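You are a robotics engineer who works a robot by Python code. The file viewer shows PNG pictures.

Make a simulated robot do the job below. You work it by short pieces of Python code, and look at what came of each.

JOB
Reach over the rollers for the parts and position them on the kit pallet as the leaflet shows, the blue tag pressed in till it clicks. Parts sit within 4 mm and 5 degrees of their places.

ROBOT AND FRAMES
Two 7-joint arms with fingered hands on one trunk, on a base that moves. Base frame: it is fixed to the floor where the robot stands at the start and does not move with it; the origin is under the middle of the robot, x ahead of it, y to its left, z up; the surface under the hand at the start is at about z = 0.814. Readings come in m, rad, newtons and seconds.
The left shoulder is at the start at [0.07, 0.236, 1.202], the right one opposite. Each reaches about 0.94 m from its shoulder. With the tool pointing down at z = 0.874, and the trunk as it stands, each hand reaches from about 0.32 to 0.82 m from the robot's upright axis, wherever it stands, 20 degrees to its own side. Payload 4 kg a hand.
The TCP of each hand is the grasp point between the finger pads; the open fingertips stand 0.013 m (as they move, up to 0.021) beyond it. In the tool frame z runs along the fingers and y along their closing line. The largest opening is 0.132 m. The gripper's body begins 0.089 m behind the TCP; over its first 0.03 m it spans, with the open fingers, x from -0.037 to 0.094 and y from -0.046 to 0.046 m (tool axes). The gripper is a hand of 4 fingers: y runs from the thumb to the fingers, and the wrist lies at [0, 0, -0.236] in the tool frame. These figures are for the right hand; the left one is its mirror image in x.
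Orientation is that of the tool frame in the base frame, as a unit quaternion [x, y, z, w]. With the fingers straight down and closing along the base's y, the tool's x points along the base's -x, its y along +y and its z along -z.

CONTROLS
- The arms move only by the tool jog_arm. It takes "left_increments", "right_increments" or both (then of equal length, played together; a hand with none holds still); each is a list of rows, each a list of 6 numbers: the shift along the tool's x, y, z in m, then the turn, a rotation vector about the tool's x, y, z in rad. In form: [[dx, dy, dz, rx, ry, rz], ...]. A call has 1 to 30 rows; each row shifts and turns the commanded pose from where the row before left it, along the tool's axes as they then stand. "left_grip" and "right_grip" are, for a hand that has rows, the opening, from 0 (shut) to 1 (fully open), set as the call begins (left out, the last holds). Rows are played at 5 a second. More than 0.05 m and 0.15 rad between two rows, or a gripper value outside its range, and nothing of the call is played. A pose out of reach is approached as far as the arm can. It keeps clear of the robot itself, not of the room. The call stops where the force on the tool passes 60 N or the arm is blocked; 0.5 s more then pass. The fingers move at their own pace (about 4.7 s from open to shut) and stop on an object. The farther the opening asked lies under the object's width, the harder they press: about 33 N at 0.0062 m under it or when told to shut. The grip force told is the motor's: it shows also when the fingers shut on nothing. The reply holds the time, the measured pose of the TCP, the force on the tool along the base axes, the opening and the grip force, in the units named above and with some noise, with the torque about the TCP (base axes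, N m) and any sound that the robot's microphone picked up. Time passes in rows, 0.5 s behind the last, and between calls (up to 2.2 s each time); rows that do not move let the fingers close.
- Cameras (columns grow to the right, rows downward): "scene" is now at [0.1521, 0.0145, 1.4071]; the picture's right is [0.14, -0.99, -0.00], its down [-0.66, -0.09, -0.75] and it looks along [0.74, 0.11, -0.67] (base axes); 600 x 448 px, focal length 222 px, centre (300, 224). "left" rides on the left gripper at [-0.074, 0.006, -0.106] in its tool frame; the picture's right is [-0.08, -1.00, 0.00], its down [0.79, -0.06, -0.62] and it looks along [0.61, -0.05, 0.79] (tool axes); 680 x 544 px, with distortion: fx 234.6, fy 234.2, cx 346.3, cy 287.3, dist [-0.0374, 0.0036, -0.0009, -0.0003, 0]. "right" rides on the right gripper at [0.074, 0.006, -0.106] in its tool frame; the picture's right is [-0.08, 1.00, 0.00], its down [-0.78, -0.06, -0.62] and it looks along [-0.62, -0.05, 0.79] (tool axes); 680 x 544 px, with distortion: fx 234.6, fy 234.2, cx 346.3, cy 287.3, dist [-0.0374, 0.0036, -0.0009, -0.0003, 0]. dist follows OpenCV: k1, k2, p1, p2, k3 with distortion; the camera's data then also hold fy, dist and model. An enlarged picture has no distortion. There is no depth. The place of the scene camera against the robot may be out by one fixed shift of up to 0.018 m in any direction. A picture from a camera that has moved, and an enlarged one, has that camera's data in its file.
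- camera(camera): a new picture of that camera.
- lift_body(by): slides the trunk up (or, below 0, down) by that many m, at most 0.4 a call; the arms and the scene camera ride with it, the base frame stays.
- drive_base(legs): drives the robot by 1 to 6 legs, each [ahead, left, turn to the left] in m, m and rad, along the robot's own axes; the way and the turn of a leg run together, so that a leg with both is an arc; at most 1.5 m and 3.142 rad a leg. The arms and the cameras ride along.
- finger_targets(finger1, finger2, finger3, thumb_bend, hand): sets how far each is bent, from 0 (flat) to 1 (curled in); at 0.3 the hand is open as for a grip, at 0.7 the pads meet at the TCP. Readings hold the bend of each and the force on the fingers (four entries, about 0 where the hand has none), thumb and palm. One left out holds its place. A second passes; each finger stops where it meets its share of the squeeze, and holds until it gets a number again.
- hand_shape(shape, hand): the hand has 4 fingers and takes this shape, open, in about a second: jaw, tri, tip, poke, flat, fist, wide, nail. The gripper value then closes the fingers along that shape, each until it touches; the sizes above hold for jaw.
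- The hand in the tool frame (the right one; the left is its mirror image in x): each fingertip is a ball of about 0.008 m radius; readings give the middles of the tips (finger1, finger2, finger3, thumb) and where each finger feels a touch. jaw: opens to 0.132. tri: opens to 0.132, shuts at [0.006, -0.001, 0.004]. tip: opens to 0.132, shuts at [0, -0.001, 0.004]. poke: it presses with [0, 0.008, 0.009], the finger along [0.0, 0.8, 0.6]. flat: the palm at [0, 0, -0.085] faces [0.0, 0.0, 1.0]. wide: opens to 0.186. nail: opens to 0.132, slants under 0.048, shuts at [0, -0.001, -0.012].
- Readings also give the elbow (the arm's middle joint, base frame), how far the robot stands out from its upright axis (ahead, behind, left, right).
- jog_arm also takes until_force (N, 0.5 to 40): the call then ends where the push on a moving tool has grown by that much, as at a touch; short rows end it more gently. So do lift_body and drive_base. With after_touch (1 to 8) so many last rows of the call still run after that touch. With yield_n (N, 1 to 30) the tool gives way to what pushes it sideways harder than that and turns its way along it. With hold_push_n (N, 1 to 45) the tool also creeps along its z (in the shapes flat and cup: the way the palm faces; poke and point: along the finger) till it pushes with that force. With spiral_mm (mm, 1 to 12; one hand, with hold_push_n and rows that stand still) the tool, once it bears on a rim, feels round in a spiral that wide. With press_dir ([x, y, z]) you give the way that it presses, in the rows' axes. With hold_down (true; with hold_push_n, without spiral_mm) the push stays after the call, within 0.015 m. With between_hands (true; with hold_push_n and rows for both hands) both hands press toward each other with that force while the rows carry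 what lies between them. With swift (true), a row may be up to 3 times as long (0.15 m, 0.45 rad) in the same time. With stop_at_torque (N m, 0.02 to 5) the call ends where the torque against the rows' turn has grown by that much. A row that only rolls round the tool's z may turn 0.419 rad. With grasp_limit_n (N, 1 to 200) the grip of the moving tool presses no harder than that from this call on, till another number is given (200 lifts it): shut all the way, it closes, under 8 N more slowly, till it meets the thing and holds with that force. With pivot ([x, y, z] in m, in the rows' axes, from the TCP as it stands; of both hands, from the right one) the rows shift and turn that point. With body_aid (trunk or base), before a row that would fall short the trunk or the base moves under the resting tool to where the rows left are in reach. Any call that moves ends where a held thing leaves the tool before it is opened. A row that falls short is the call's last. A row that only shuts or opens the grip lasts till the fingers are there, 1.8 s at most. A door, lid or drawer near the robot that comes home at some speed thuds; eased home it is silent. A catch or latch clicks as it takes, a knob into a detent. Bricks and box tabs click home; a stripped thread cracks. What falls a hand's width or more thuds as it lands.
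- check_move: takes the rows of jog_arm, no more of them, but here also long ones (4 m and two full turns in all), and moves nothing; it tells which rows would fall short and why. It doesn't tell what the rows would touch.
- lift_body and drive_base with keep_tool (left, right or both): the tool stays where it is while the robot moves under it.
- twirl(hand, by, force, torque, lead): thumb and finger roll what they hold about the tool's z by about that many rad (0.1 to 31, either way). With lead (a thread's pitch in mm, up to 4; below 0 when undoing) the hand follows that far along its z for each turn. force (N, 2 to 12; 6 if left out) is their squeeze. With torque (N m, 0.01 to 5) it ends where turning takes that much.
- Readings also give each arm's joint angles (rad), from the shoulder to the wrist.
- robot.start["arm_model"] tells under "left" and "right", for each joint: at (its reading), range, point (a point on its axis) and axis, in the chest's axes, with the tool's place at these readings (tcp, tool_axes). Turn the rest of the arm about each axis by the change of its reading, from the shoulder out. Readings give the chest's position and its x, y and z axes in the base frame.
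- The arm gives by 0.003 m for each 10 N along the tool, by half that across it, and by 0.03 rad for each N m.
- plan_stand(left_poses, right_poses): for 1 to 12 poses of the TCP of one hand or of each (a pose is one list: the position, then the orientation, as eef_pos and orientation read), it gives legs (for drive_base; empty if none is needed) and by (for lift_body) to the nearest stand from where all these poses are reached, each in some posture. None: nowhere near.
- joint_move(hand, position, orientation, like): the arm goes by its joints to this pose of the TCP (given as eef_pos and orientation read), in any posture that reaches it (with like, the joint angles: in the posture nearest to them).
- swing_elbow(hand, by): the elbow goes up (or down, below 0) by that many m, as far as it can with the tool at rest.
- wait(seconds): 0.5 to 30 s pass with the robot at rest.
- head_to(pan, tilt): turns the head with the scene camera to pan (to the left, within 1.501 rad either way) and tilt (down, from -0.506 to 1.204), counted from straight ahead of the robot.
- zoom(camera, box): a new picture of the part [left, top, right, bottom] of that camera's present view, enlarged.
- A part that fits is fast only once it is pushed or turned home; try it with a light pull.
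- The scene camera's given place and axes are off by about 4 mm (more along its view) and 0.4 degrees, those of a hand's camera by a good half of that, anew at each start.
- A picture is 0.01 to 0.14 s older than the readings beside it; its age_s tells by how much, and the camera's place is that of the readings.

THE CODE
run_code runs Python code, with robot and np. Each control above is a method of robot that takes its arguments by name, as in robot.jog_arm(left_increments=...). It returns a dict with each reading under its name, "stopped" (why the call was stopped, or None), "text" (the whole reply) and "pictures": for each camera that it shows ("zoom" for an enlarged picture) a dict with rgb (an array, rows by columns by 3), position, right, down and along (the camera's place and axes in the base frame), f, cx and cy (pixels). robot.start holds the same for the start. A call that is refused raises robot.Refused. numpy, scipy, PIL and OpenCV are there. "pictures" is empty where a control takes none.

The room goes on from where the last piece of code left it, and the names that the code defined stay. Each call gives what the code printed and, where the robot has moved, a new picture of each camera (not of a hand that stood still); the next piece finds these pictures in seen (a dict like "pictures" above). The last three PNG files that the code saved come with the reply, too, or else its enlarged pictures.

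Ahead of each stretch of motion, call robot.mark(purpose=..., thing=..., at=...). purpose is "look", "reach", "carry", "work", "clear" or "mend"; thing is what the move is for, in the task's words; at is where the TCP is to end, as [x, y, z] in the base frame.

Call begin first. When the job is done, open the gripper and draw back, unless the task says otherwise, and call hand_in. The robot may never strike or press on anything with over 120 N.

Request:
begin()

```text
The code runs in /workdir/runs/start0.
time: 0.0
left_eef_pos: [0.441, 0.2012, 1.1024]
left_orientation: [0.0, 1.0, -0.001, -0.001]
left_ft_force: [0.6, 0.8, -0.7]
left_wrist_torque: [-0.03, 0.02, 0.03]
left_gripper_width: 0.1318
left_gripper_force: 0.1
left_shape: jaw
left_bend: [0.3, 0.3, 0.3, 0.3]
left_finger forces: [0.0, 0.0, 0.0, 0.0, 0.0, 0.0]
left_fingertips: [[-0.0234, 0.0742, 0.0048], [0.0004, 0.0737, 0.0047], [0.0228, 0.074, 0.0047], [0.0001, -0.0764, 0.0031]]
left_joint angles: [2.423, 0.705, -1.958, 2.056, -1.461, 0.644, -1.881]
left_elbow: [0.266, 0.4401, 1.4086]
right_eef_pos: [0.5382, -0.1576, 1.1241]
right_orientation: [0.0, 1.0, 0.0, -0.001]
right_ft_force: [-0.3, 1.0, 0.3]
right_wrist_torque: [0.03, 0.0, -0.01]
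right_gripper_width: 0.1319
right_gripper_force: 0.1
right_shape: jaw
right_bend: [0.3, 0.3, 0.3, 0.3]
right_finger forces: [0.0, 0.1, 0.0, 0.1, 0.1, 0.0]
right_fingertips: [[0.0226, 0.074, 0.0048], [0.0007, 0.074, 0.0049], [-0.0227, 0.0738, 0.0048], [-0.0001, -0.0752, 0.0045]]
right_joint angles: [2.361, 0.421, -2.044, 1.604, -1.461, 0.7, 1.047]
right_elbow: [0.3119, -0.3547, 1.4226]
trunk travel left (down, up): [-0.681, 0.259]
robot x, y, heading: [0.0042, 0.0004, -0.001]
stands out: [0.591, 0.288, 0.515, 0.432]
chest position: [0.0037, 0.0009, 1.2023]
chest axes: [[1.0, 0.0, -0.0034], [0.0, 1.0, -0.0004], [0.0034, 0.0004, 1.0]]
head pan, tilt: [0.141, 0.726]
at 0 s; pictures: scene, right, left
```

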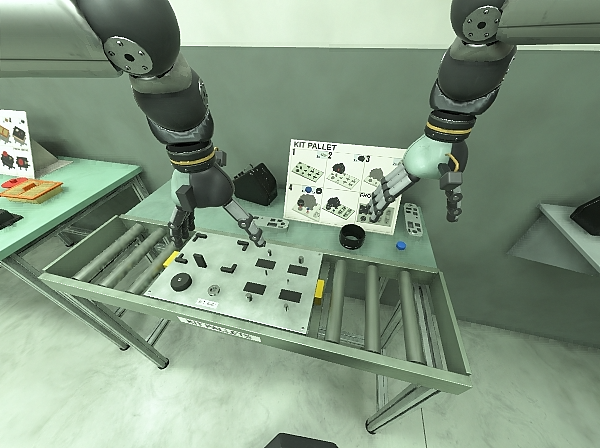

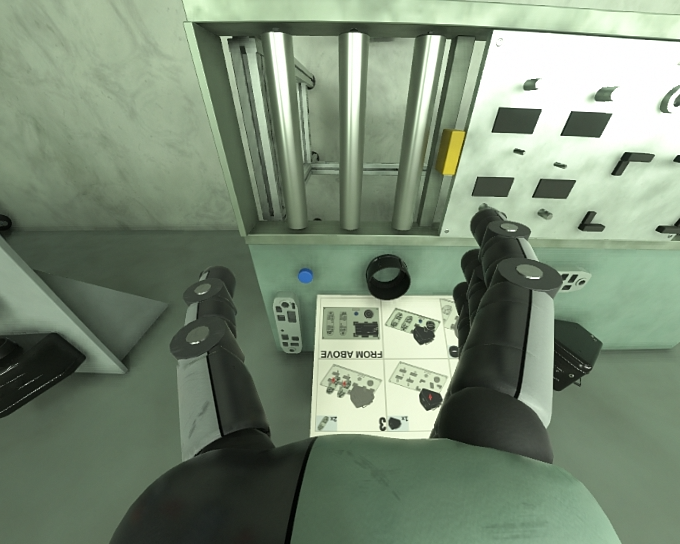

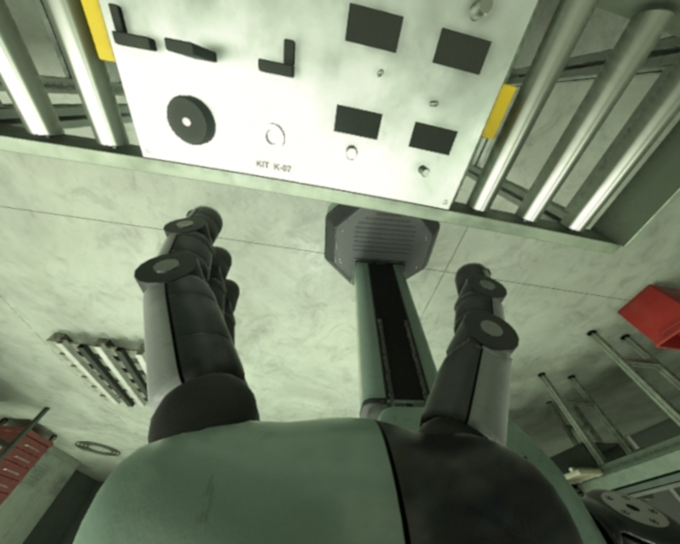

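```python
from PIL import Image
def save(p,name):
    Image.fromarray(p['rgb']).save(name)
def zoom(cam,box,name=None):
    r=robot.zoom(camera=cam,box=box)
    p=r['pictures']['zoom']
    if name: save(p,name)
    return p
print(robot.start.keys())
print(robot.start['arm_model'])
z1=zoom('scene',[275,130,415,240],'z1.png')
z2=zoom('scene',[135,215,335,345],'z2.png')
z3=zoom('right',[300,285,470,445],'z3.png')
print({k:(v if k!='rgb' else v.shape) for k,v in z1.items()})
print({k:(v if k!='rgb' else v.shape) for k,v in z3.items()})
```

```text
dict_keys(['stopped', 'text', 'time', 'left_eef_pos', 'left_orientation', 'left_ft_force', 'left_wrist_torque', 'left_gripper_width', 'left_gripper_force', 'left_shape', 'left_bend', 'left_finger forces', 'left_fingertips', 'left_joint angles', 'left_elbow', 'right_eef_pos', 'right_orientation', 'right_ft_force', 'right_wrist_torque', 'right_gripper_width', 'right_gripper_force', 'right_shape', 'right_bend', 'right_finger forces', 'right_fingertips', 'right_joint angles', 'right_elbow', 'trunk travel left (down, up)', 'robot x, y, heading', 'stands out', 'chest position', 'chest axes', 'head pan, tilt', 'pictures', 'arm_model'])
{'left': {'at': [2.42322, 0.70511, -1.95791, 2.05513, -1.46084, 0.64385, -1.88216], 'range': [[-1.15192, 2.96706], [-0.40143, 2.56563], [-2.56563, 2.56563], [0.03491, 2.51327], [-1.46608, 1.46608], [-2.00713, 2.00713], [-3.00197, 3.00197]], 'point': [[0.0659, 0.1618, 0.0006], [0.0659, 0.2351, 0.0006], [0.1179, 0.3026, 0.0605], [0.2606, 0.438, 0.2069], [0.3875, 0.1863, 0.2017], [0.4327, 0.2008, 0.1392], [0.4331, 0.2008, 0.0842]], 'axis': [[0.0, -1.0, -0.0004], [-0.7551, -0.0002, 0.6556], [-0.4993, -0.6479, -0.5753], [0.5388, 0.2878, -0.7918], [-0.7578, -0.245, -0.6047], [-0.3067, 0.9518, -0.0013], [-0.0058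, -0.0005, 1.0]], 'slides': [False, False, False, False, False, False, False], 'tcp': [0.4341, 0.2009, -0.0971], 'tool_axes': [[-1.0, -0.0003, -0.0058], [-0.0003, 1.0, 0.0005], [0.0058, 0.0005, -1.0]]}, 'right': {'at': [2.36126, 0.42115, -2.04343, 1.60326, -1.46084, 0.70058, 1.04772], 'range': [[-1.15192, 2.96706], [-0.40143, 2.56563], [-2.56563, 2.56563], [0.03491, 2.51327], [-1.46608, 1.46608], [-2.00713, 2.00713], [-3.00197, 3.00197]], 'point': [[0.0659, -0.1627, 0.0004], [0.0659, -0.2359, 0.0004], [0.1326, -0.2786, 0.0682], [0.3064, -0.3525, 0.2246], [0.4835, -0.1332, 0.2224], [0.5277, -0.1585, 0.1627], [0.528, -0.1585, 0.1077]], 'axis': [[0.0, -1.0, -0.0004], [0.7131, 0.0002, -0.701], [0.6398, -0.409, 0.6507], [-0.5045, 0.4151, 0.757], [0.6583, -0.3823, 0.6484], [0.4999, 0.8661, 0.0031], [0.0059, 0.0002, -1.0]], 'slides': [False, False, False, False, False, False, False], 'tcp': [0.5291, -0.1584, -0.0737], 'tool_axes': [[-1.0, 0.0005, -0.0059], [0.0005, 1.0, 0.0002], [0.0059, 0.0002, -1.0]]}}
{'position': array([0.1521, 0.0145, 1.4071]), 'right': array([ 1.417e-01, -9.899e-01, -1.000e-04]), 'down': array([-0.66  , -0.0944, -0.7453]), 'along': array([ 0.7378,  0.1057, -0.6667]), 'f': 904.9, 'cx': 116.7, 'cy': 382.8, 'age_s': 0.047, 'rgb': (448, 600, 3)}
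{'position': array([ 0.4635, -0.1513,  1.2304]), 'right': array([ 7.670e-02,  9.971e-01, -2.000e-04]), 'down': array([ 0.786 , -0.0603,  0.6154]), 'along': array([ 0.6135, -0.0474, -0.7883]), 'f': 774.8, 'cx': 207.5, 'cy': 7.6, 'age_s': 0.041, 'rgb': (545, 680, 3)}
at 0 s; pictures: z1.png, z2.png, z3.png
```

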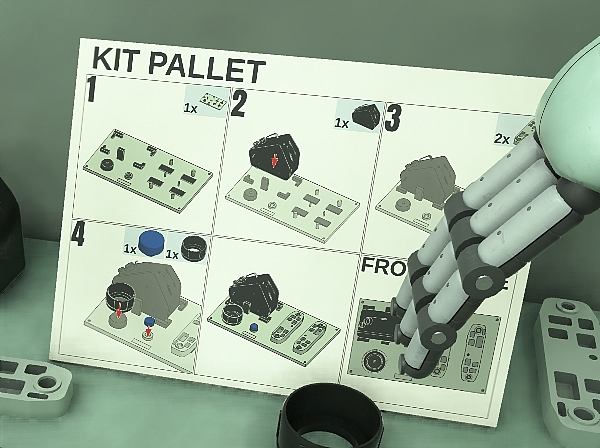

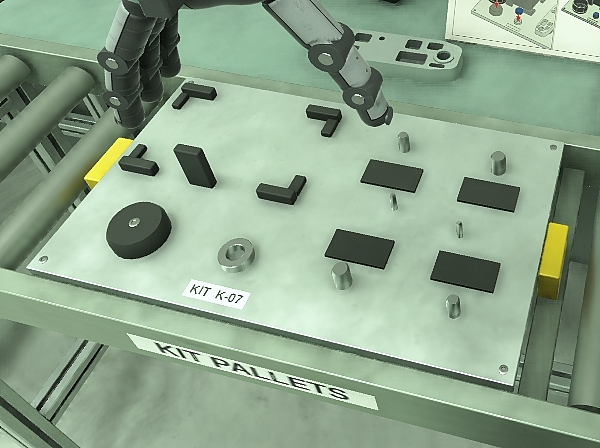

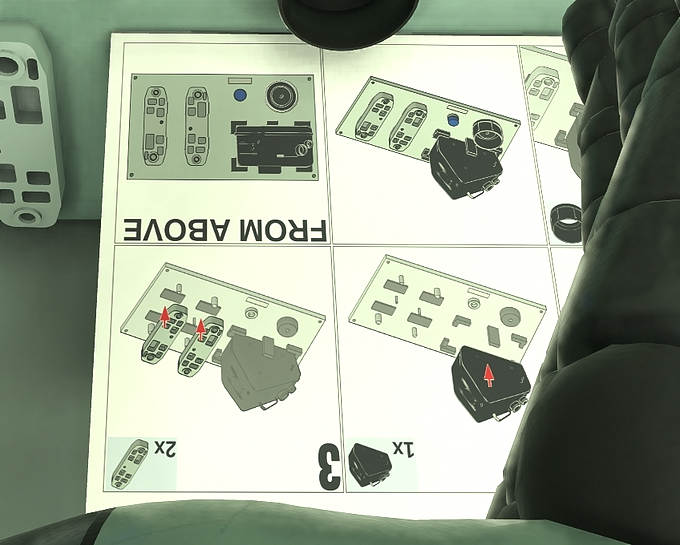

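```python
def zoomr(cam,box,name,rot=False,sc=1.5):
    p=zoom(cam,box)
    im=Image.fromarray(p['rgb'])
    if rot: im=im.rotate(180)
    if sc!=1: im=im.resize((int(im.width*sc),int(im.height*sc)),Image.LANCZOS)
    im.save(name)
    return p
a=zoomr('right',[318,295,388,351],'z1.png',True)
b=zoomr('right',[315,355,391,416],'z2.png',True)
c=zoomr('right',[380,298,446,351],'z3.png',True)
```

```text
at 0 s; pictures: z1.png, z2.png, z3.png
```

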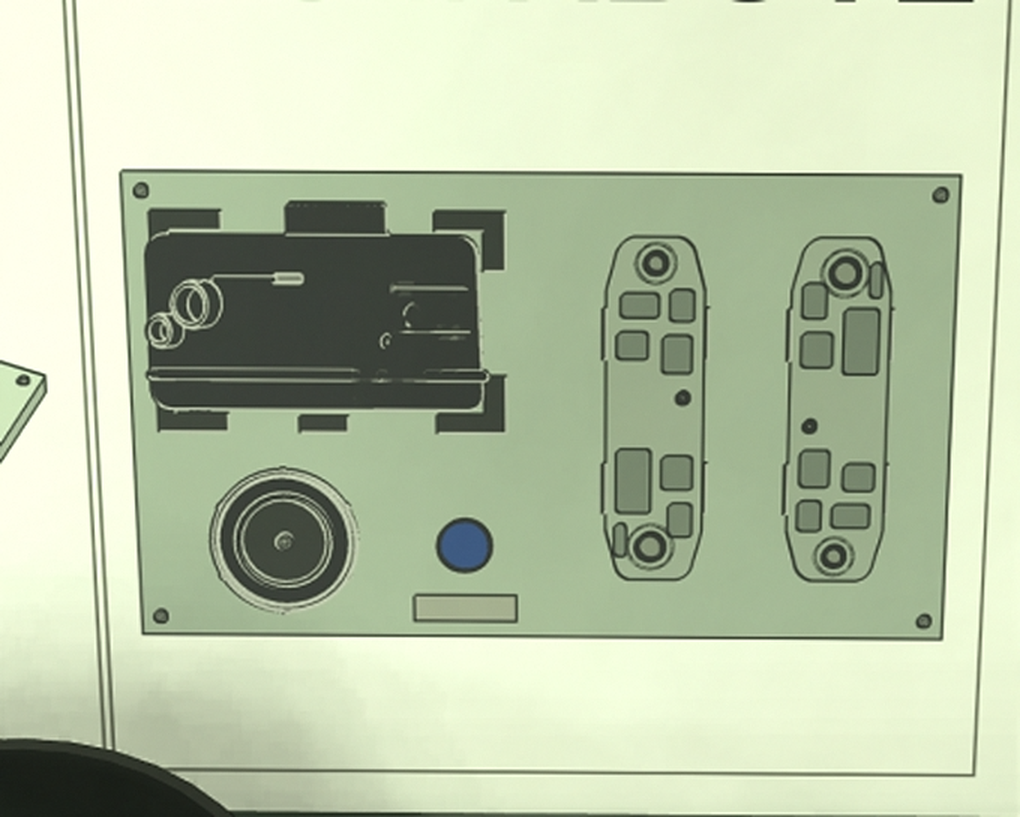

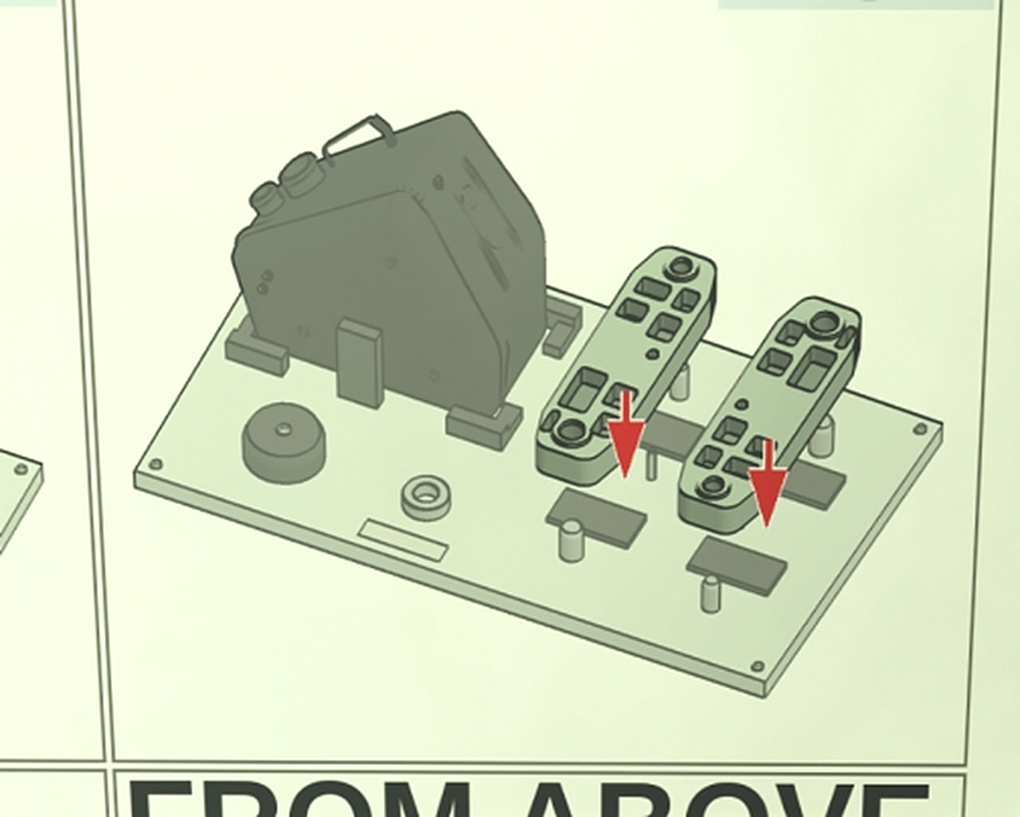

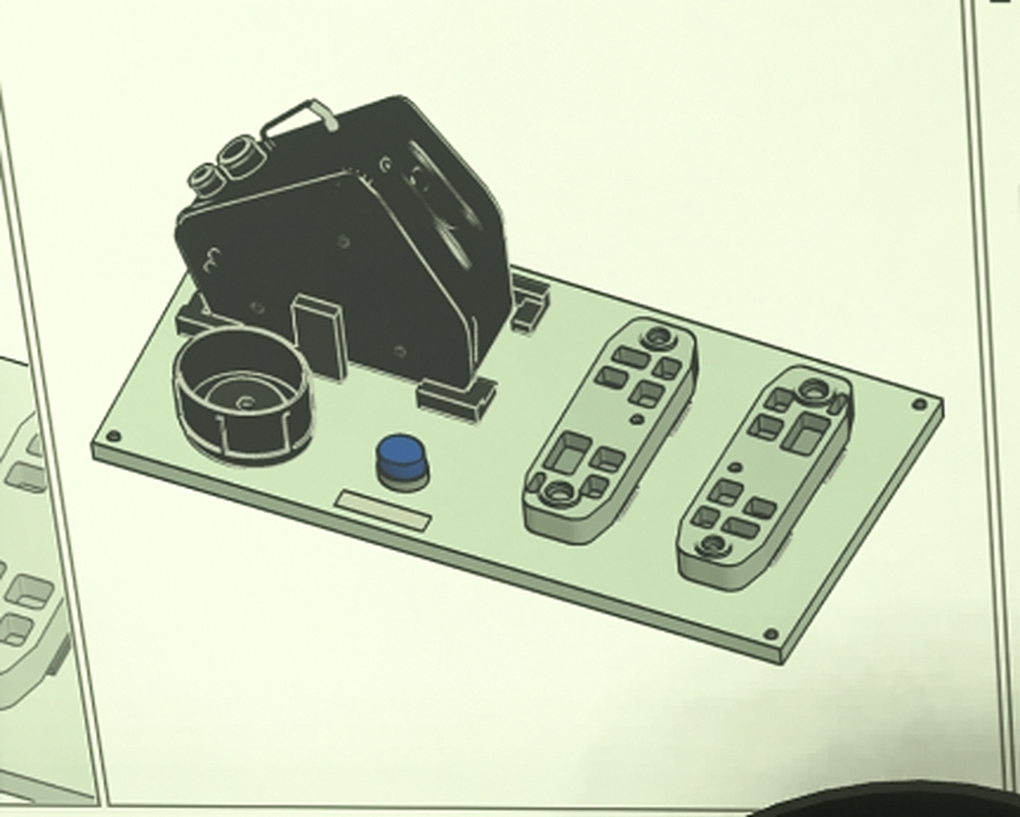

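```python
a=zoomr('scene',[205,150,305,225],'z1.png')
b=zoomr('scene',[230,200,300,252],'z2.png')
c=zoomr('scene',[330,190,430,265],'z3.png')
```

```text
at 0 s; pictures: z1.png, z2.png, z3.png
```

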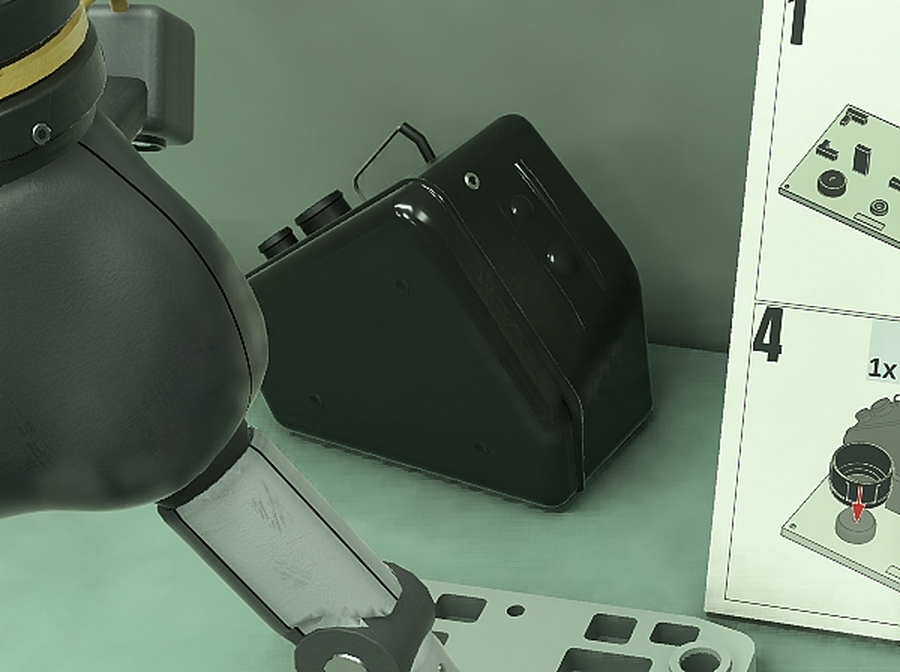

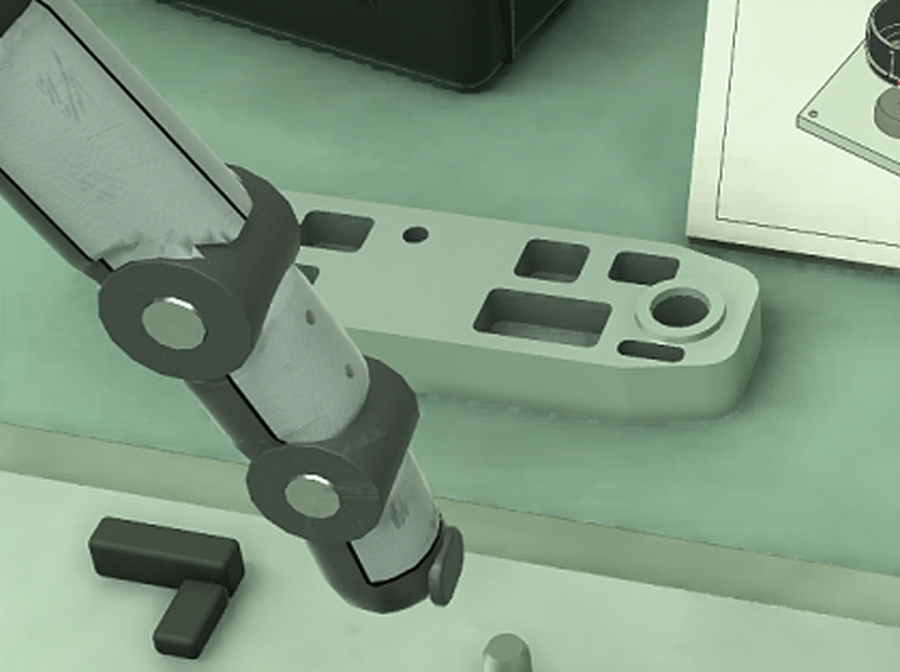

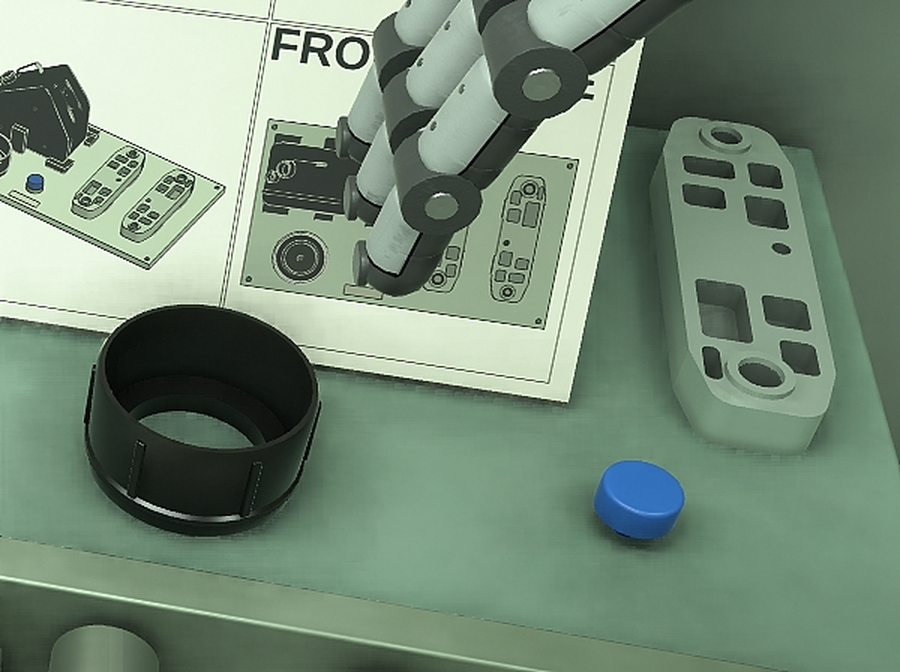

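```python
a2=zoomr('right',[520,300,640,396],'z1.png',True)
b2=zoomr('right',[250,260,370,356],'z2.png',True)
c2=zoomr('right',[350,240,430,304],'z3.png',True)
```

```text
at 0 s; pictures: z1.png, z2.png, z3.png
```

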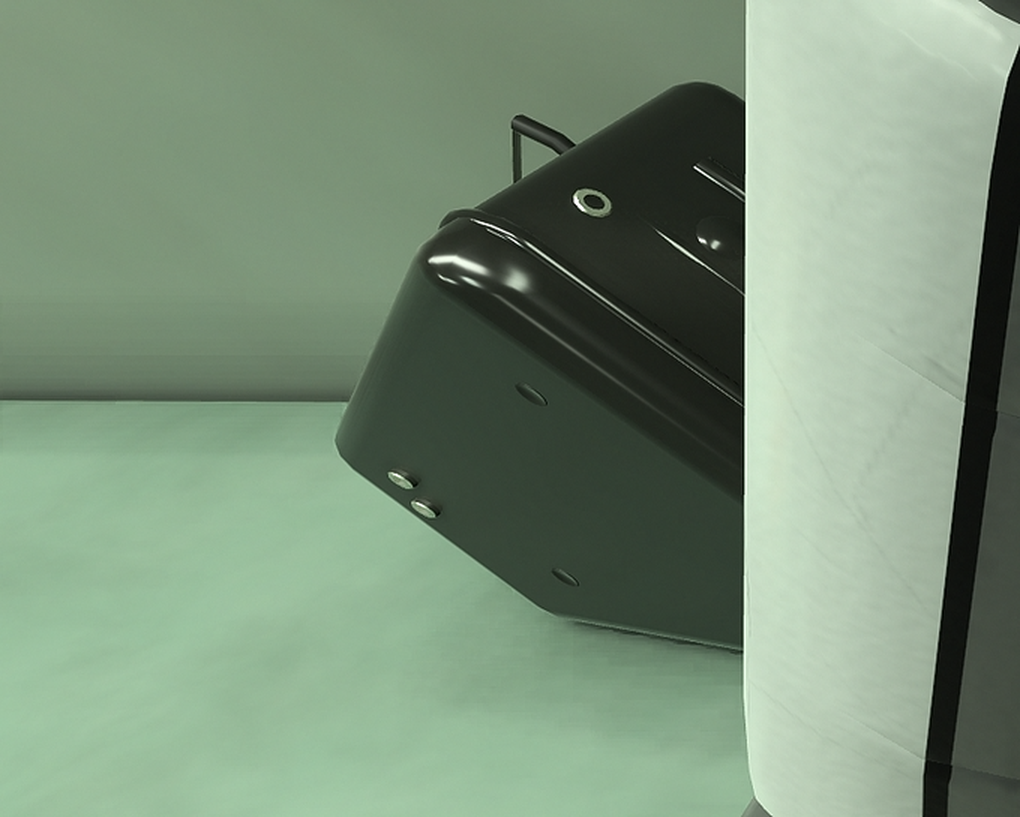

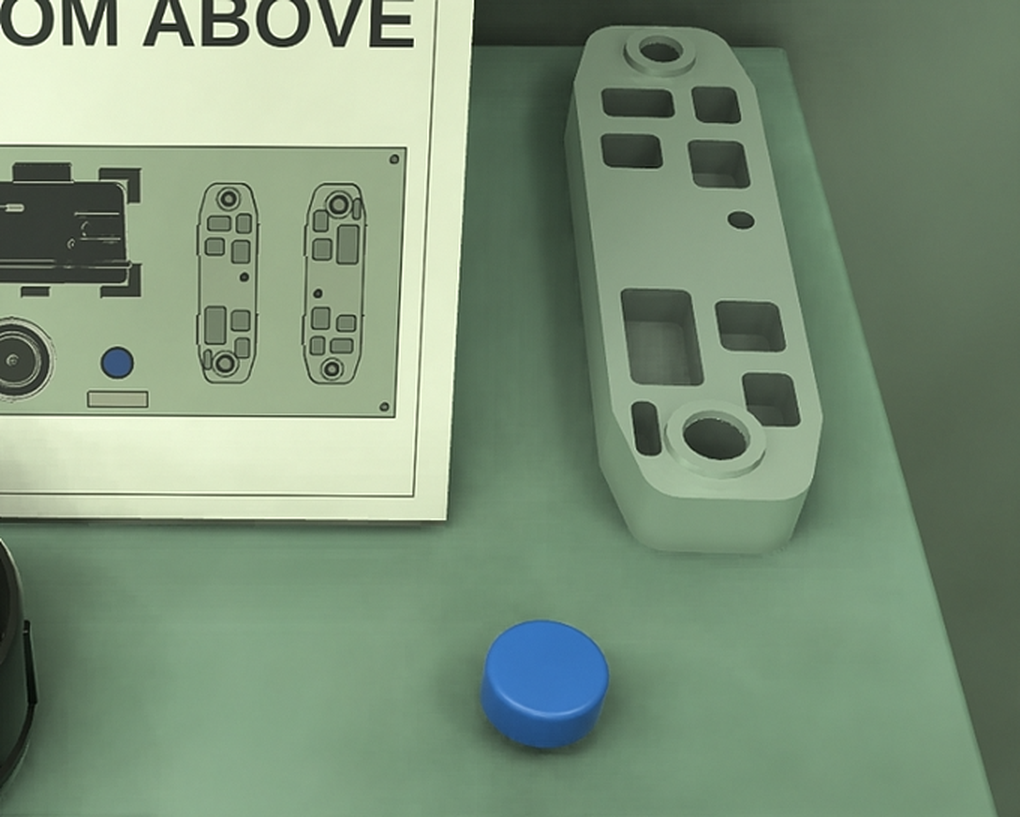

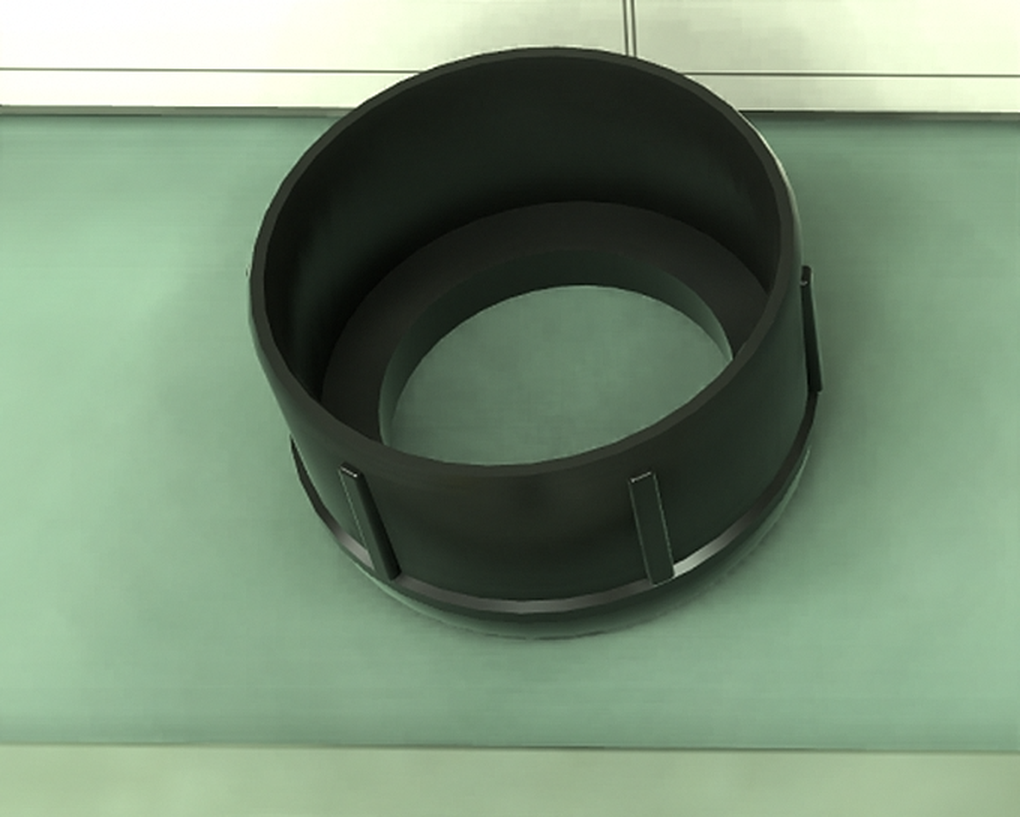

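```python
from scipy.spatial.transform import Rotation as Rot
from scipy.optimize import least_squares
import cv2
V={}
def Z(key,cam,box,rot=False,sc=1.5,name=None):
    p=zoom(cam,box)
    im=Image.fromarray(p['rgb'])
    if rot: im=im.rotate(180)
    W,H=im.size
    if sc!=1: im=im.resize((int(W*sc),int(H*sc)),Image.LANCZOS)
    p=dict(p); p['rot']=rot; p['sx']=im.width/W; p['sy']=im.height/H; p['cam']=cam; p['im']=im
    V[key]=p
    im.save(name or key+'.png')
    return p
def ray(key,u,v):
    p=V[key]; H,W=p['rgb'].shape[:2]
    u=u/p['sx']; v=v/p['sy']
    if p['rot']: u=W-u; v=H-v
    d=np.array(p['along'])+np.array(p['right'])*(u-p['cx'])/p['f']+np.array(p['down'])*(v-p['cy'])/p['f']
    return np.array(p['position']),d/np.linalg.norm(d)
def proj(key,X):
    p=V[key]; H,W=p['rgb'].shape[:2]
    d=np.array(X)-p['position']
    z=d@p['along']; u=p['cx']+p['f']*(d@p['right'])/z; v=p['cy']+p['f']*(d@p['down'])/z
    if p['rot']: u=W-u; v=H-v
    return np.stack([u*p['sx'],v*p['sy']],-1)
def onz(key,u,v,z):
    o,d=ray(key,u,v); return o+d*(z-o[2])/d[2]
def tri(*obs):
    A=np.zeros((3,3));b=np.zeros(3);R=[]
    for k,u,v in obs:
        o,d=ray(k,u,v);M=np.eye(3)-np.outer(d,d);A+=M;b+=M@o;R.append((o,M))
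    X=np.linalg.solve(A,b)
    return X,[round(float(np.linalg.norm(M@(X-o)))*1000,1) for o,M in R]
np.set_printoptions(precision=4,suppress=True)
Z('s_pins','scene',[228,240,334,340],sc=2)
Z('r_pins','right',[432,20,660,245],rot=True,sc=1.7)
Z('l_pins','left',[310,0,550,215],sc=1.7)
```

```text
at 0 s; pictures: s_pins.png, r_pins.png, l_pins.png
```

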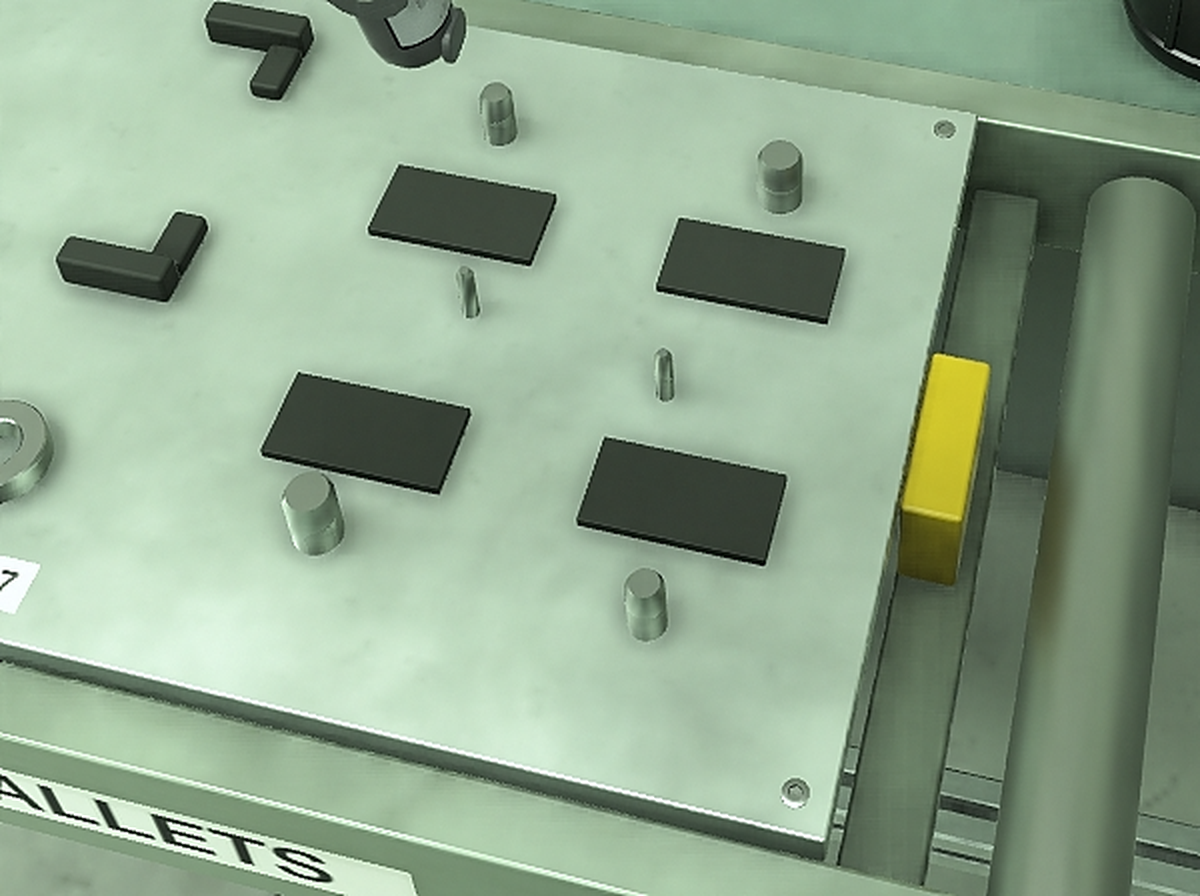

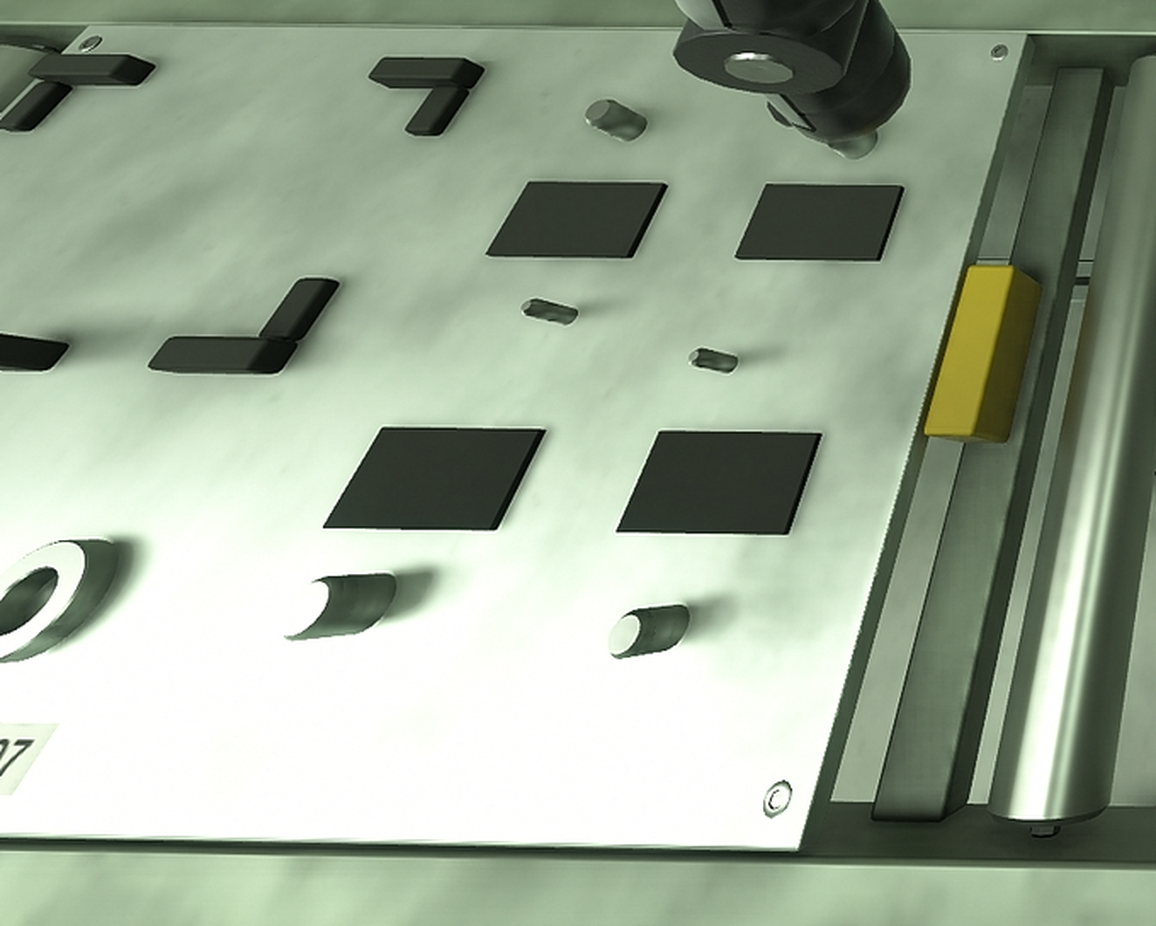

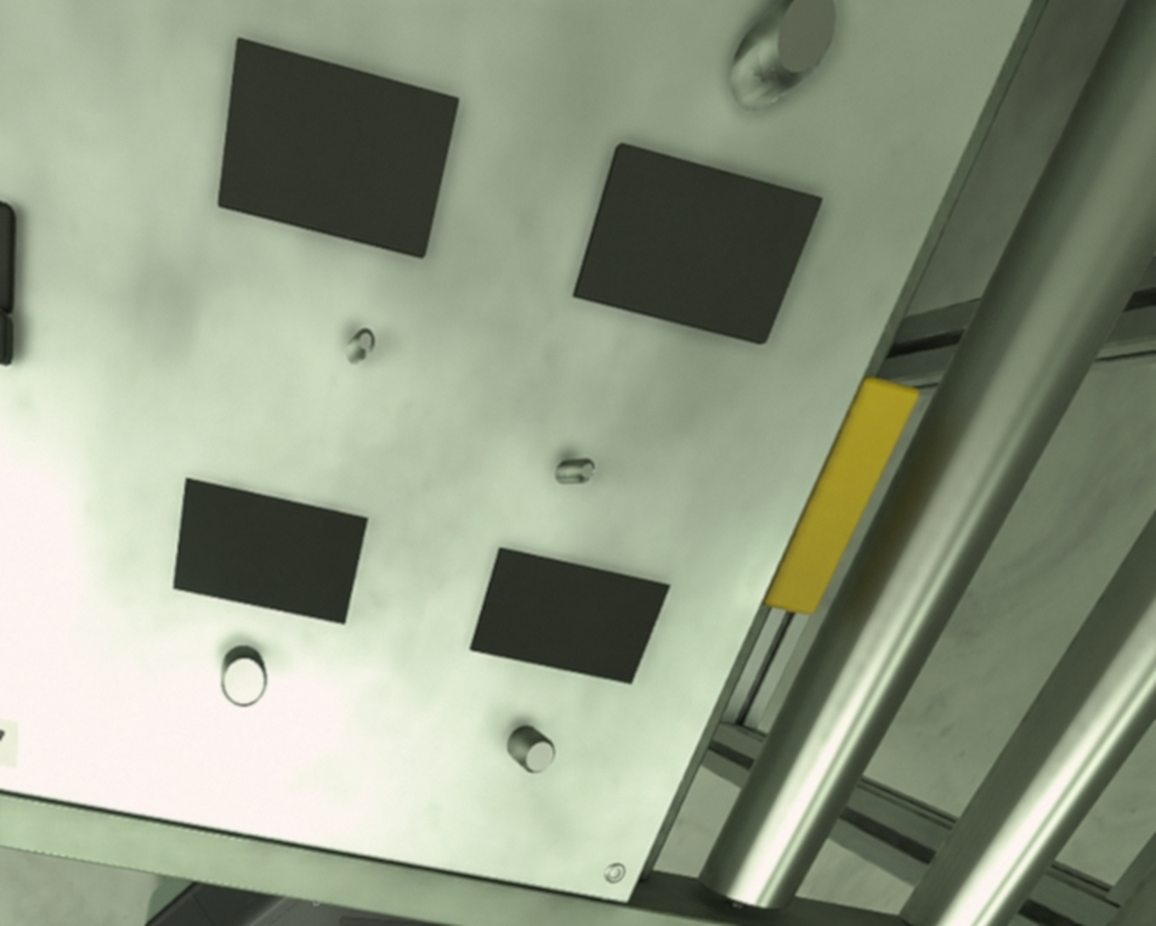

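```python
F={
'scrNR':[(795,792),(778,798),(614,873)],
'scrFR':[(944,129),(999,52),None],
'Bn':[(645,582),(625,635),(540,756)],
'An':[(308,490),(304,609),(244,683)],
'Bf':[(780,154),None,(806,30)],
'Af':[(496,92),(600,114),None],
'As':[(465,272),(527,306),(366,337)],
'Bs':[(664,354),(694,358),(588,470)],
'p1a':[(299,373),(382,428),(187,478)],'p1b':[(470,408),(541,429),(368,518)],'p1c':[(262,452),(323,528),(174,588)],'p1d':[(439,488),(492,530),(345,624)],
'p2a':[(605,438),(659,431),(499,548)],'p2b':[(786,475),(819,433),(670,585)],'p2c':[(578,521),(616,532),(471,649)],'p2d':[(765,559),(786,534),(632,684)],
'p3a':[(400,165),(528,182),(238,38)],'p3b':[(556,194),(663,183),(459,98)],'p3c':[(369,231),(486,255),(218,206)],'p3d':[(530,260),(628,256),(424,258)],
'p4a':[(680,218),(765,184),(620,143)],'p4b':[(845,249),(901,185),(823,198)],'p4c':[(657,287),(735,258),(574,296)],'p4d':[(827,318),(877,260),(765,343)],
}
OBS={}
for n,l in F.items():
    OBS[n]=[(k,)+uv for k,uv in zip(['s_pins','r_pins','l_pins'],l) if uv]
    o=OBS[n]
    print(n,tri(*o), tri(*o[1:]) if len(o)==3 else '')
Z('s_left','scene',[140,222,250,312],sc=2)
Z('l_left','left',[90,0,320,190],sc=1.7)
Z('r_left','right',[560,60,680,250],rot=True,sc=1.7)
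```

```text
scrNR (array([0.4037, 0.0413, 0.8248]), [5.4, 5.4, 3.9]) (array([0.4076, 0.0405, 0.8327]), [2.1, 2.1])
scrFR (array([0.6609, 0.0213, 0.8188]), [3.5, 3.5]) 
Bn (array([0.4484, 0.0922, 0.8487]), [5.5, 4.8, 3.9]) (array([0.4514, 0.0902, 0.8557]), [1.8, 1.8])
An (array([0.463 , 0.2001, 0.849 ]), [5.9, 4.9, 4.7]) (array([0.4658, 0.1953, 0.8571]), [1.7, 1.7])
Bf (array([0.6106, 0.0745, 0.853 ]), [2.9, 2.9]) 
Af (array([0.635 , 0.189 , 0.8404]), [1.9, 1.9]) 
As (array([0.5506, 0.1731, 0.8494]), [6.1, 4.6, 4.2]) (array([0.5518, 0.1694, 0.8565]), [1.5, 1.5])
Bs (array([0.5272, 0.1007, 0.85  ]), [5.4, 4.6, 3.5]) (array([0.5288, 0.0987, 0.8562]), [1.8, 1.8])
p1a (array([0.5158, 0.2231, 0.8297]), [6.3, 4.9, 4.9]) (array([0.5176, 0.2177, 0.8386]), [1.6, 1.6])
p1b (array([0.5106, 0.163 , 0.8298]), [5.9, 5.0, 4.3]) (array([0.5125, 0.1593, 0.8373]), [2.0, 2.0])
p1c (array([0.4859, 0.2262, 0.8286]), [6.4, 5.1, 5.1]) (array([0.4885, 0.2205, 0.8383]), [1.4, 1.4])
p1d (array([0.4807, 0.1657, 0.829 ]), [5.7, 4.8, 4.3]) (array([0.4831, 0.162 , 0.8366]), [1.8, 1.8])
p2a (array([0.5063, 0.1174, 0.8296]), [5.5, 5.3, 3.6]) (array([0.5083, 0.1152, 0.8369]), [2.2, 2.2])
p2b (array([0.501 , 0.0568, 0.8297]), [5.3, 5.1, 3.4]) (array([0.503 , 0.0555, 0.8362]), [2.4, 2.4])
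p2c (array([0.4765, 0.12  , 0.829 ]), [5.9, 5.2, 4.0]) (array([0.4792, 0.1175, 0.837 ]), [1.7, 1.7])
p2d (array([0.4712, 0.0593, 0.8294]), [5.2, 5.0, 3.5]) (array([0.4735, 0.0579, 0.8361]), [2.2, 2.2])
p3a (array([0.6061, 0.214 , 0.8315]), [5.9, 4.7, 4.2]) (array([0.6063, 0.2095, 0.8386]), [2.0, 2.0])
p3b (array([0.6008, 0.1541, 0.8319]), [5.6, 4.8, 3.6]) (array([0.6013, 0.151 , 0.838 ]), [2.2, 2.2])
p3c (array([0.5763, 0.2171, 0.8301]), [6.0, 5.0, 4.3]) (array([0.577 , 0.2124, 0.8379]), [2.1, 2.1])
p3d (array([0.5711, 0.1569, 0.8309]), [5.5, 4.9, 3.7]) (array([0.5719, 0.1537, 0.8371]), [2.4, 2.4])
p4a (array([0.5965, 0.1083, 0.8322]), [5.3, 5.1, 3.0]) (array([0.5972, 0.1063, 0.838 ]), [2.5, 2.5])
p4b (array([0.5913, 0.0482, 0.8321]), [5.0, 5.3, 2.7]) (array([0.5921, 0.0472, 0.8375]), [2.7, 2.7])
p4c (array([0.5668, 0.1112, 0.8306]), [5.3, 5.1, 3.2]) (array([0.5678, 0.1091, 0.8368]), [2.4, 2.4])
p4d (array([0.5615, 0.051 , 0.8312]), [4.7, 4.8, 2.8]) (array([0.5625, 0.0499, 0.8365]), [2.4, 2.4])
at 0 s; pictures: s_left.png, l_left.png, r_left.png
```

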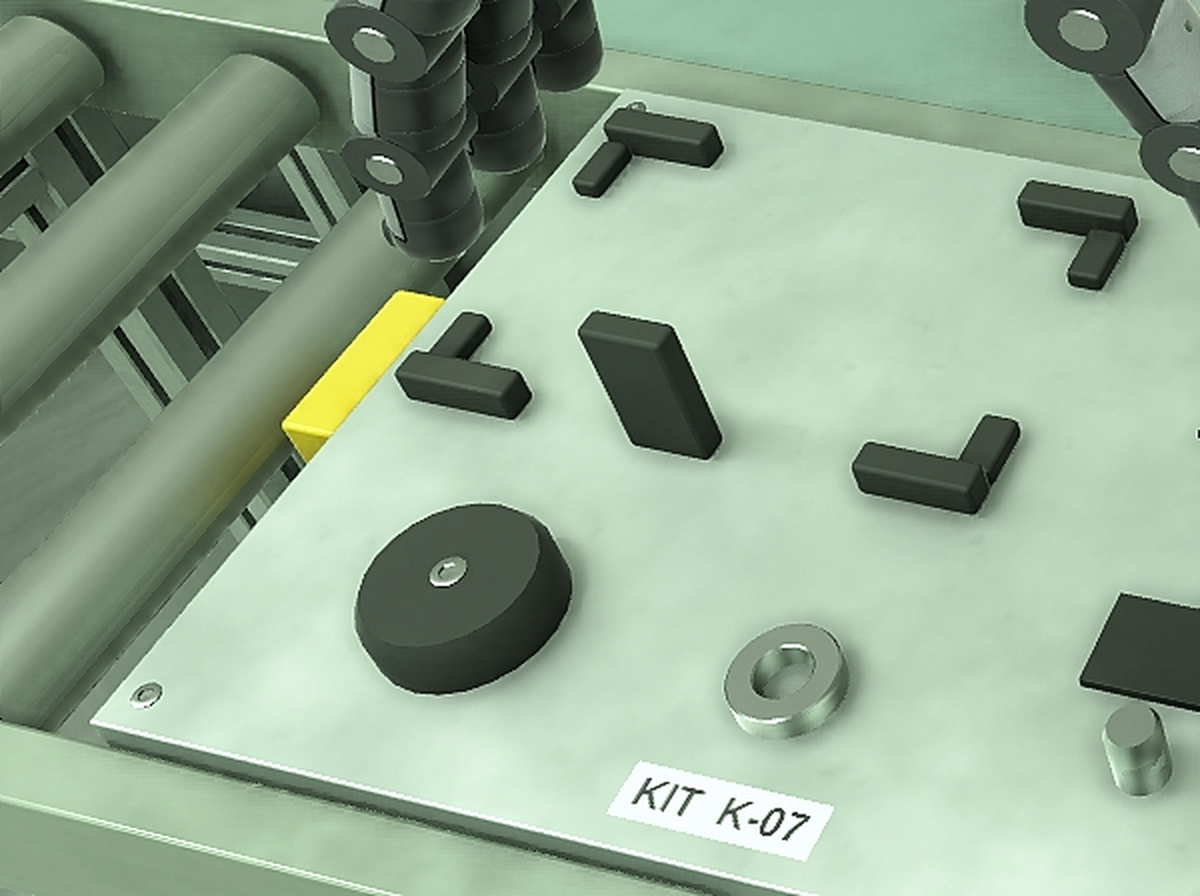

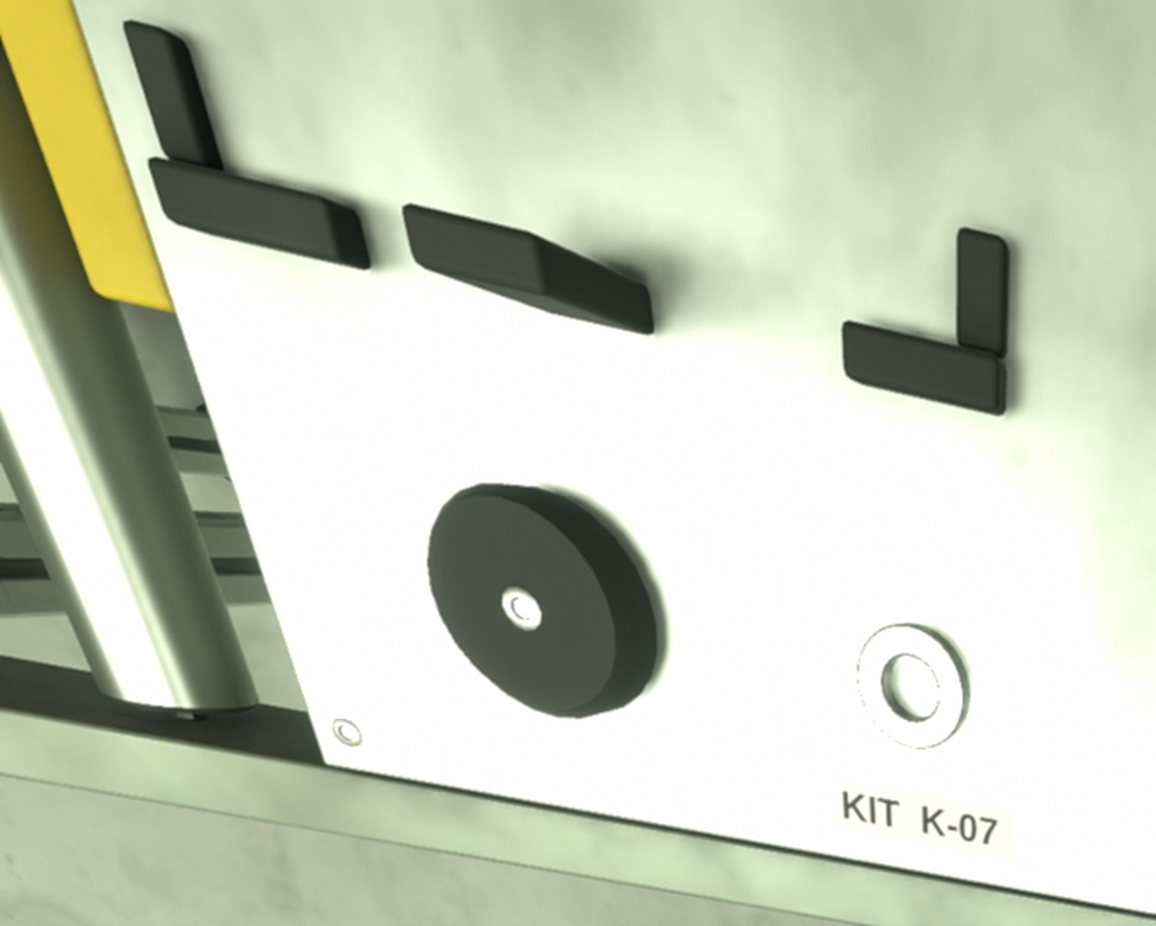

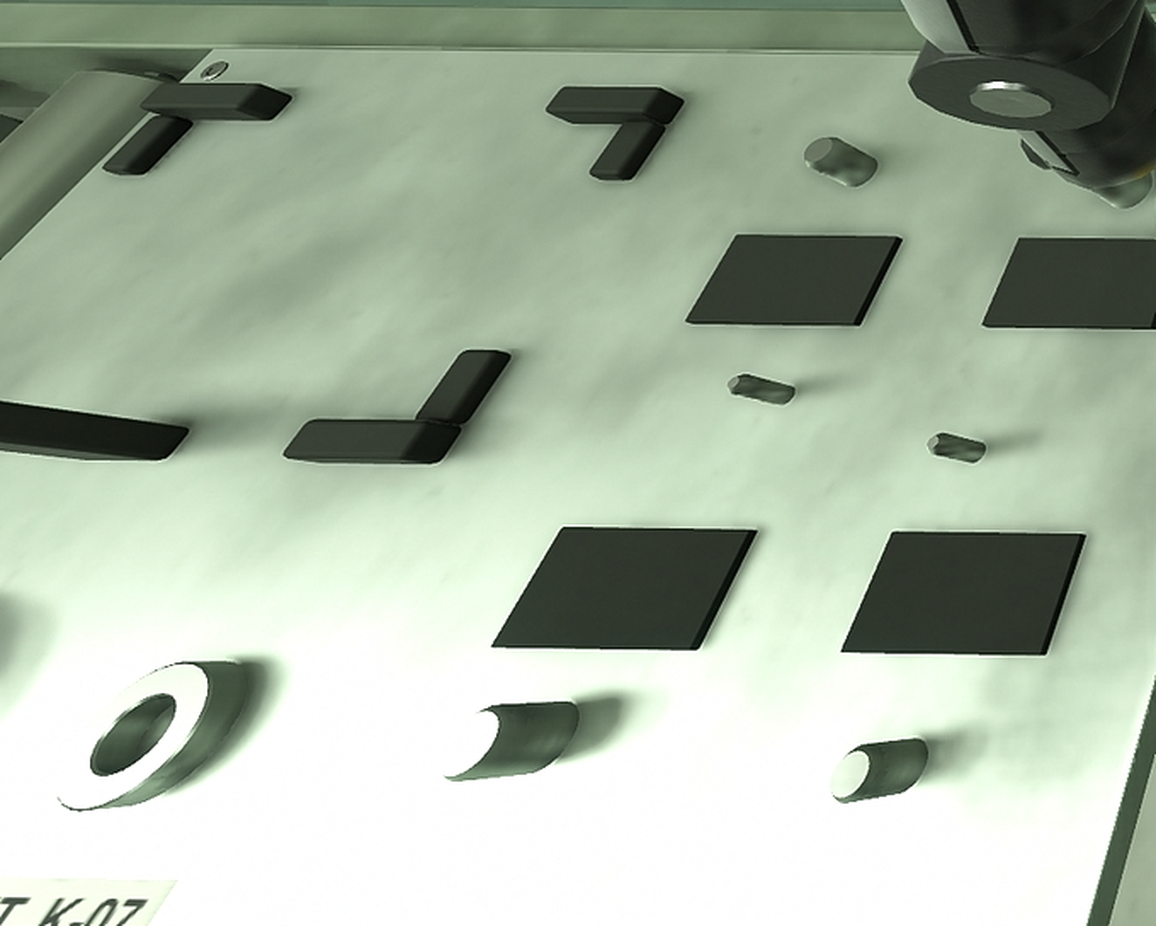

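```python
Z('s_h','scene',[215,155,295,215],sc=2)
Z('r_h','right',[535,310,640,394],rot=True,sc=1.7)
Z('r_p1','right',[535,250,615,314],rot=True,sc=1.7)
```

```text
at 0 s; pictures: s_h.png, r_h.png, r_p1.png
```

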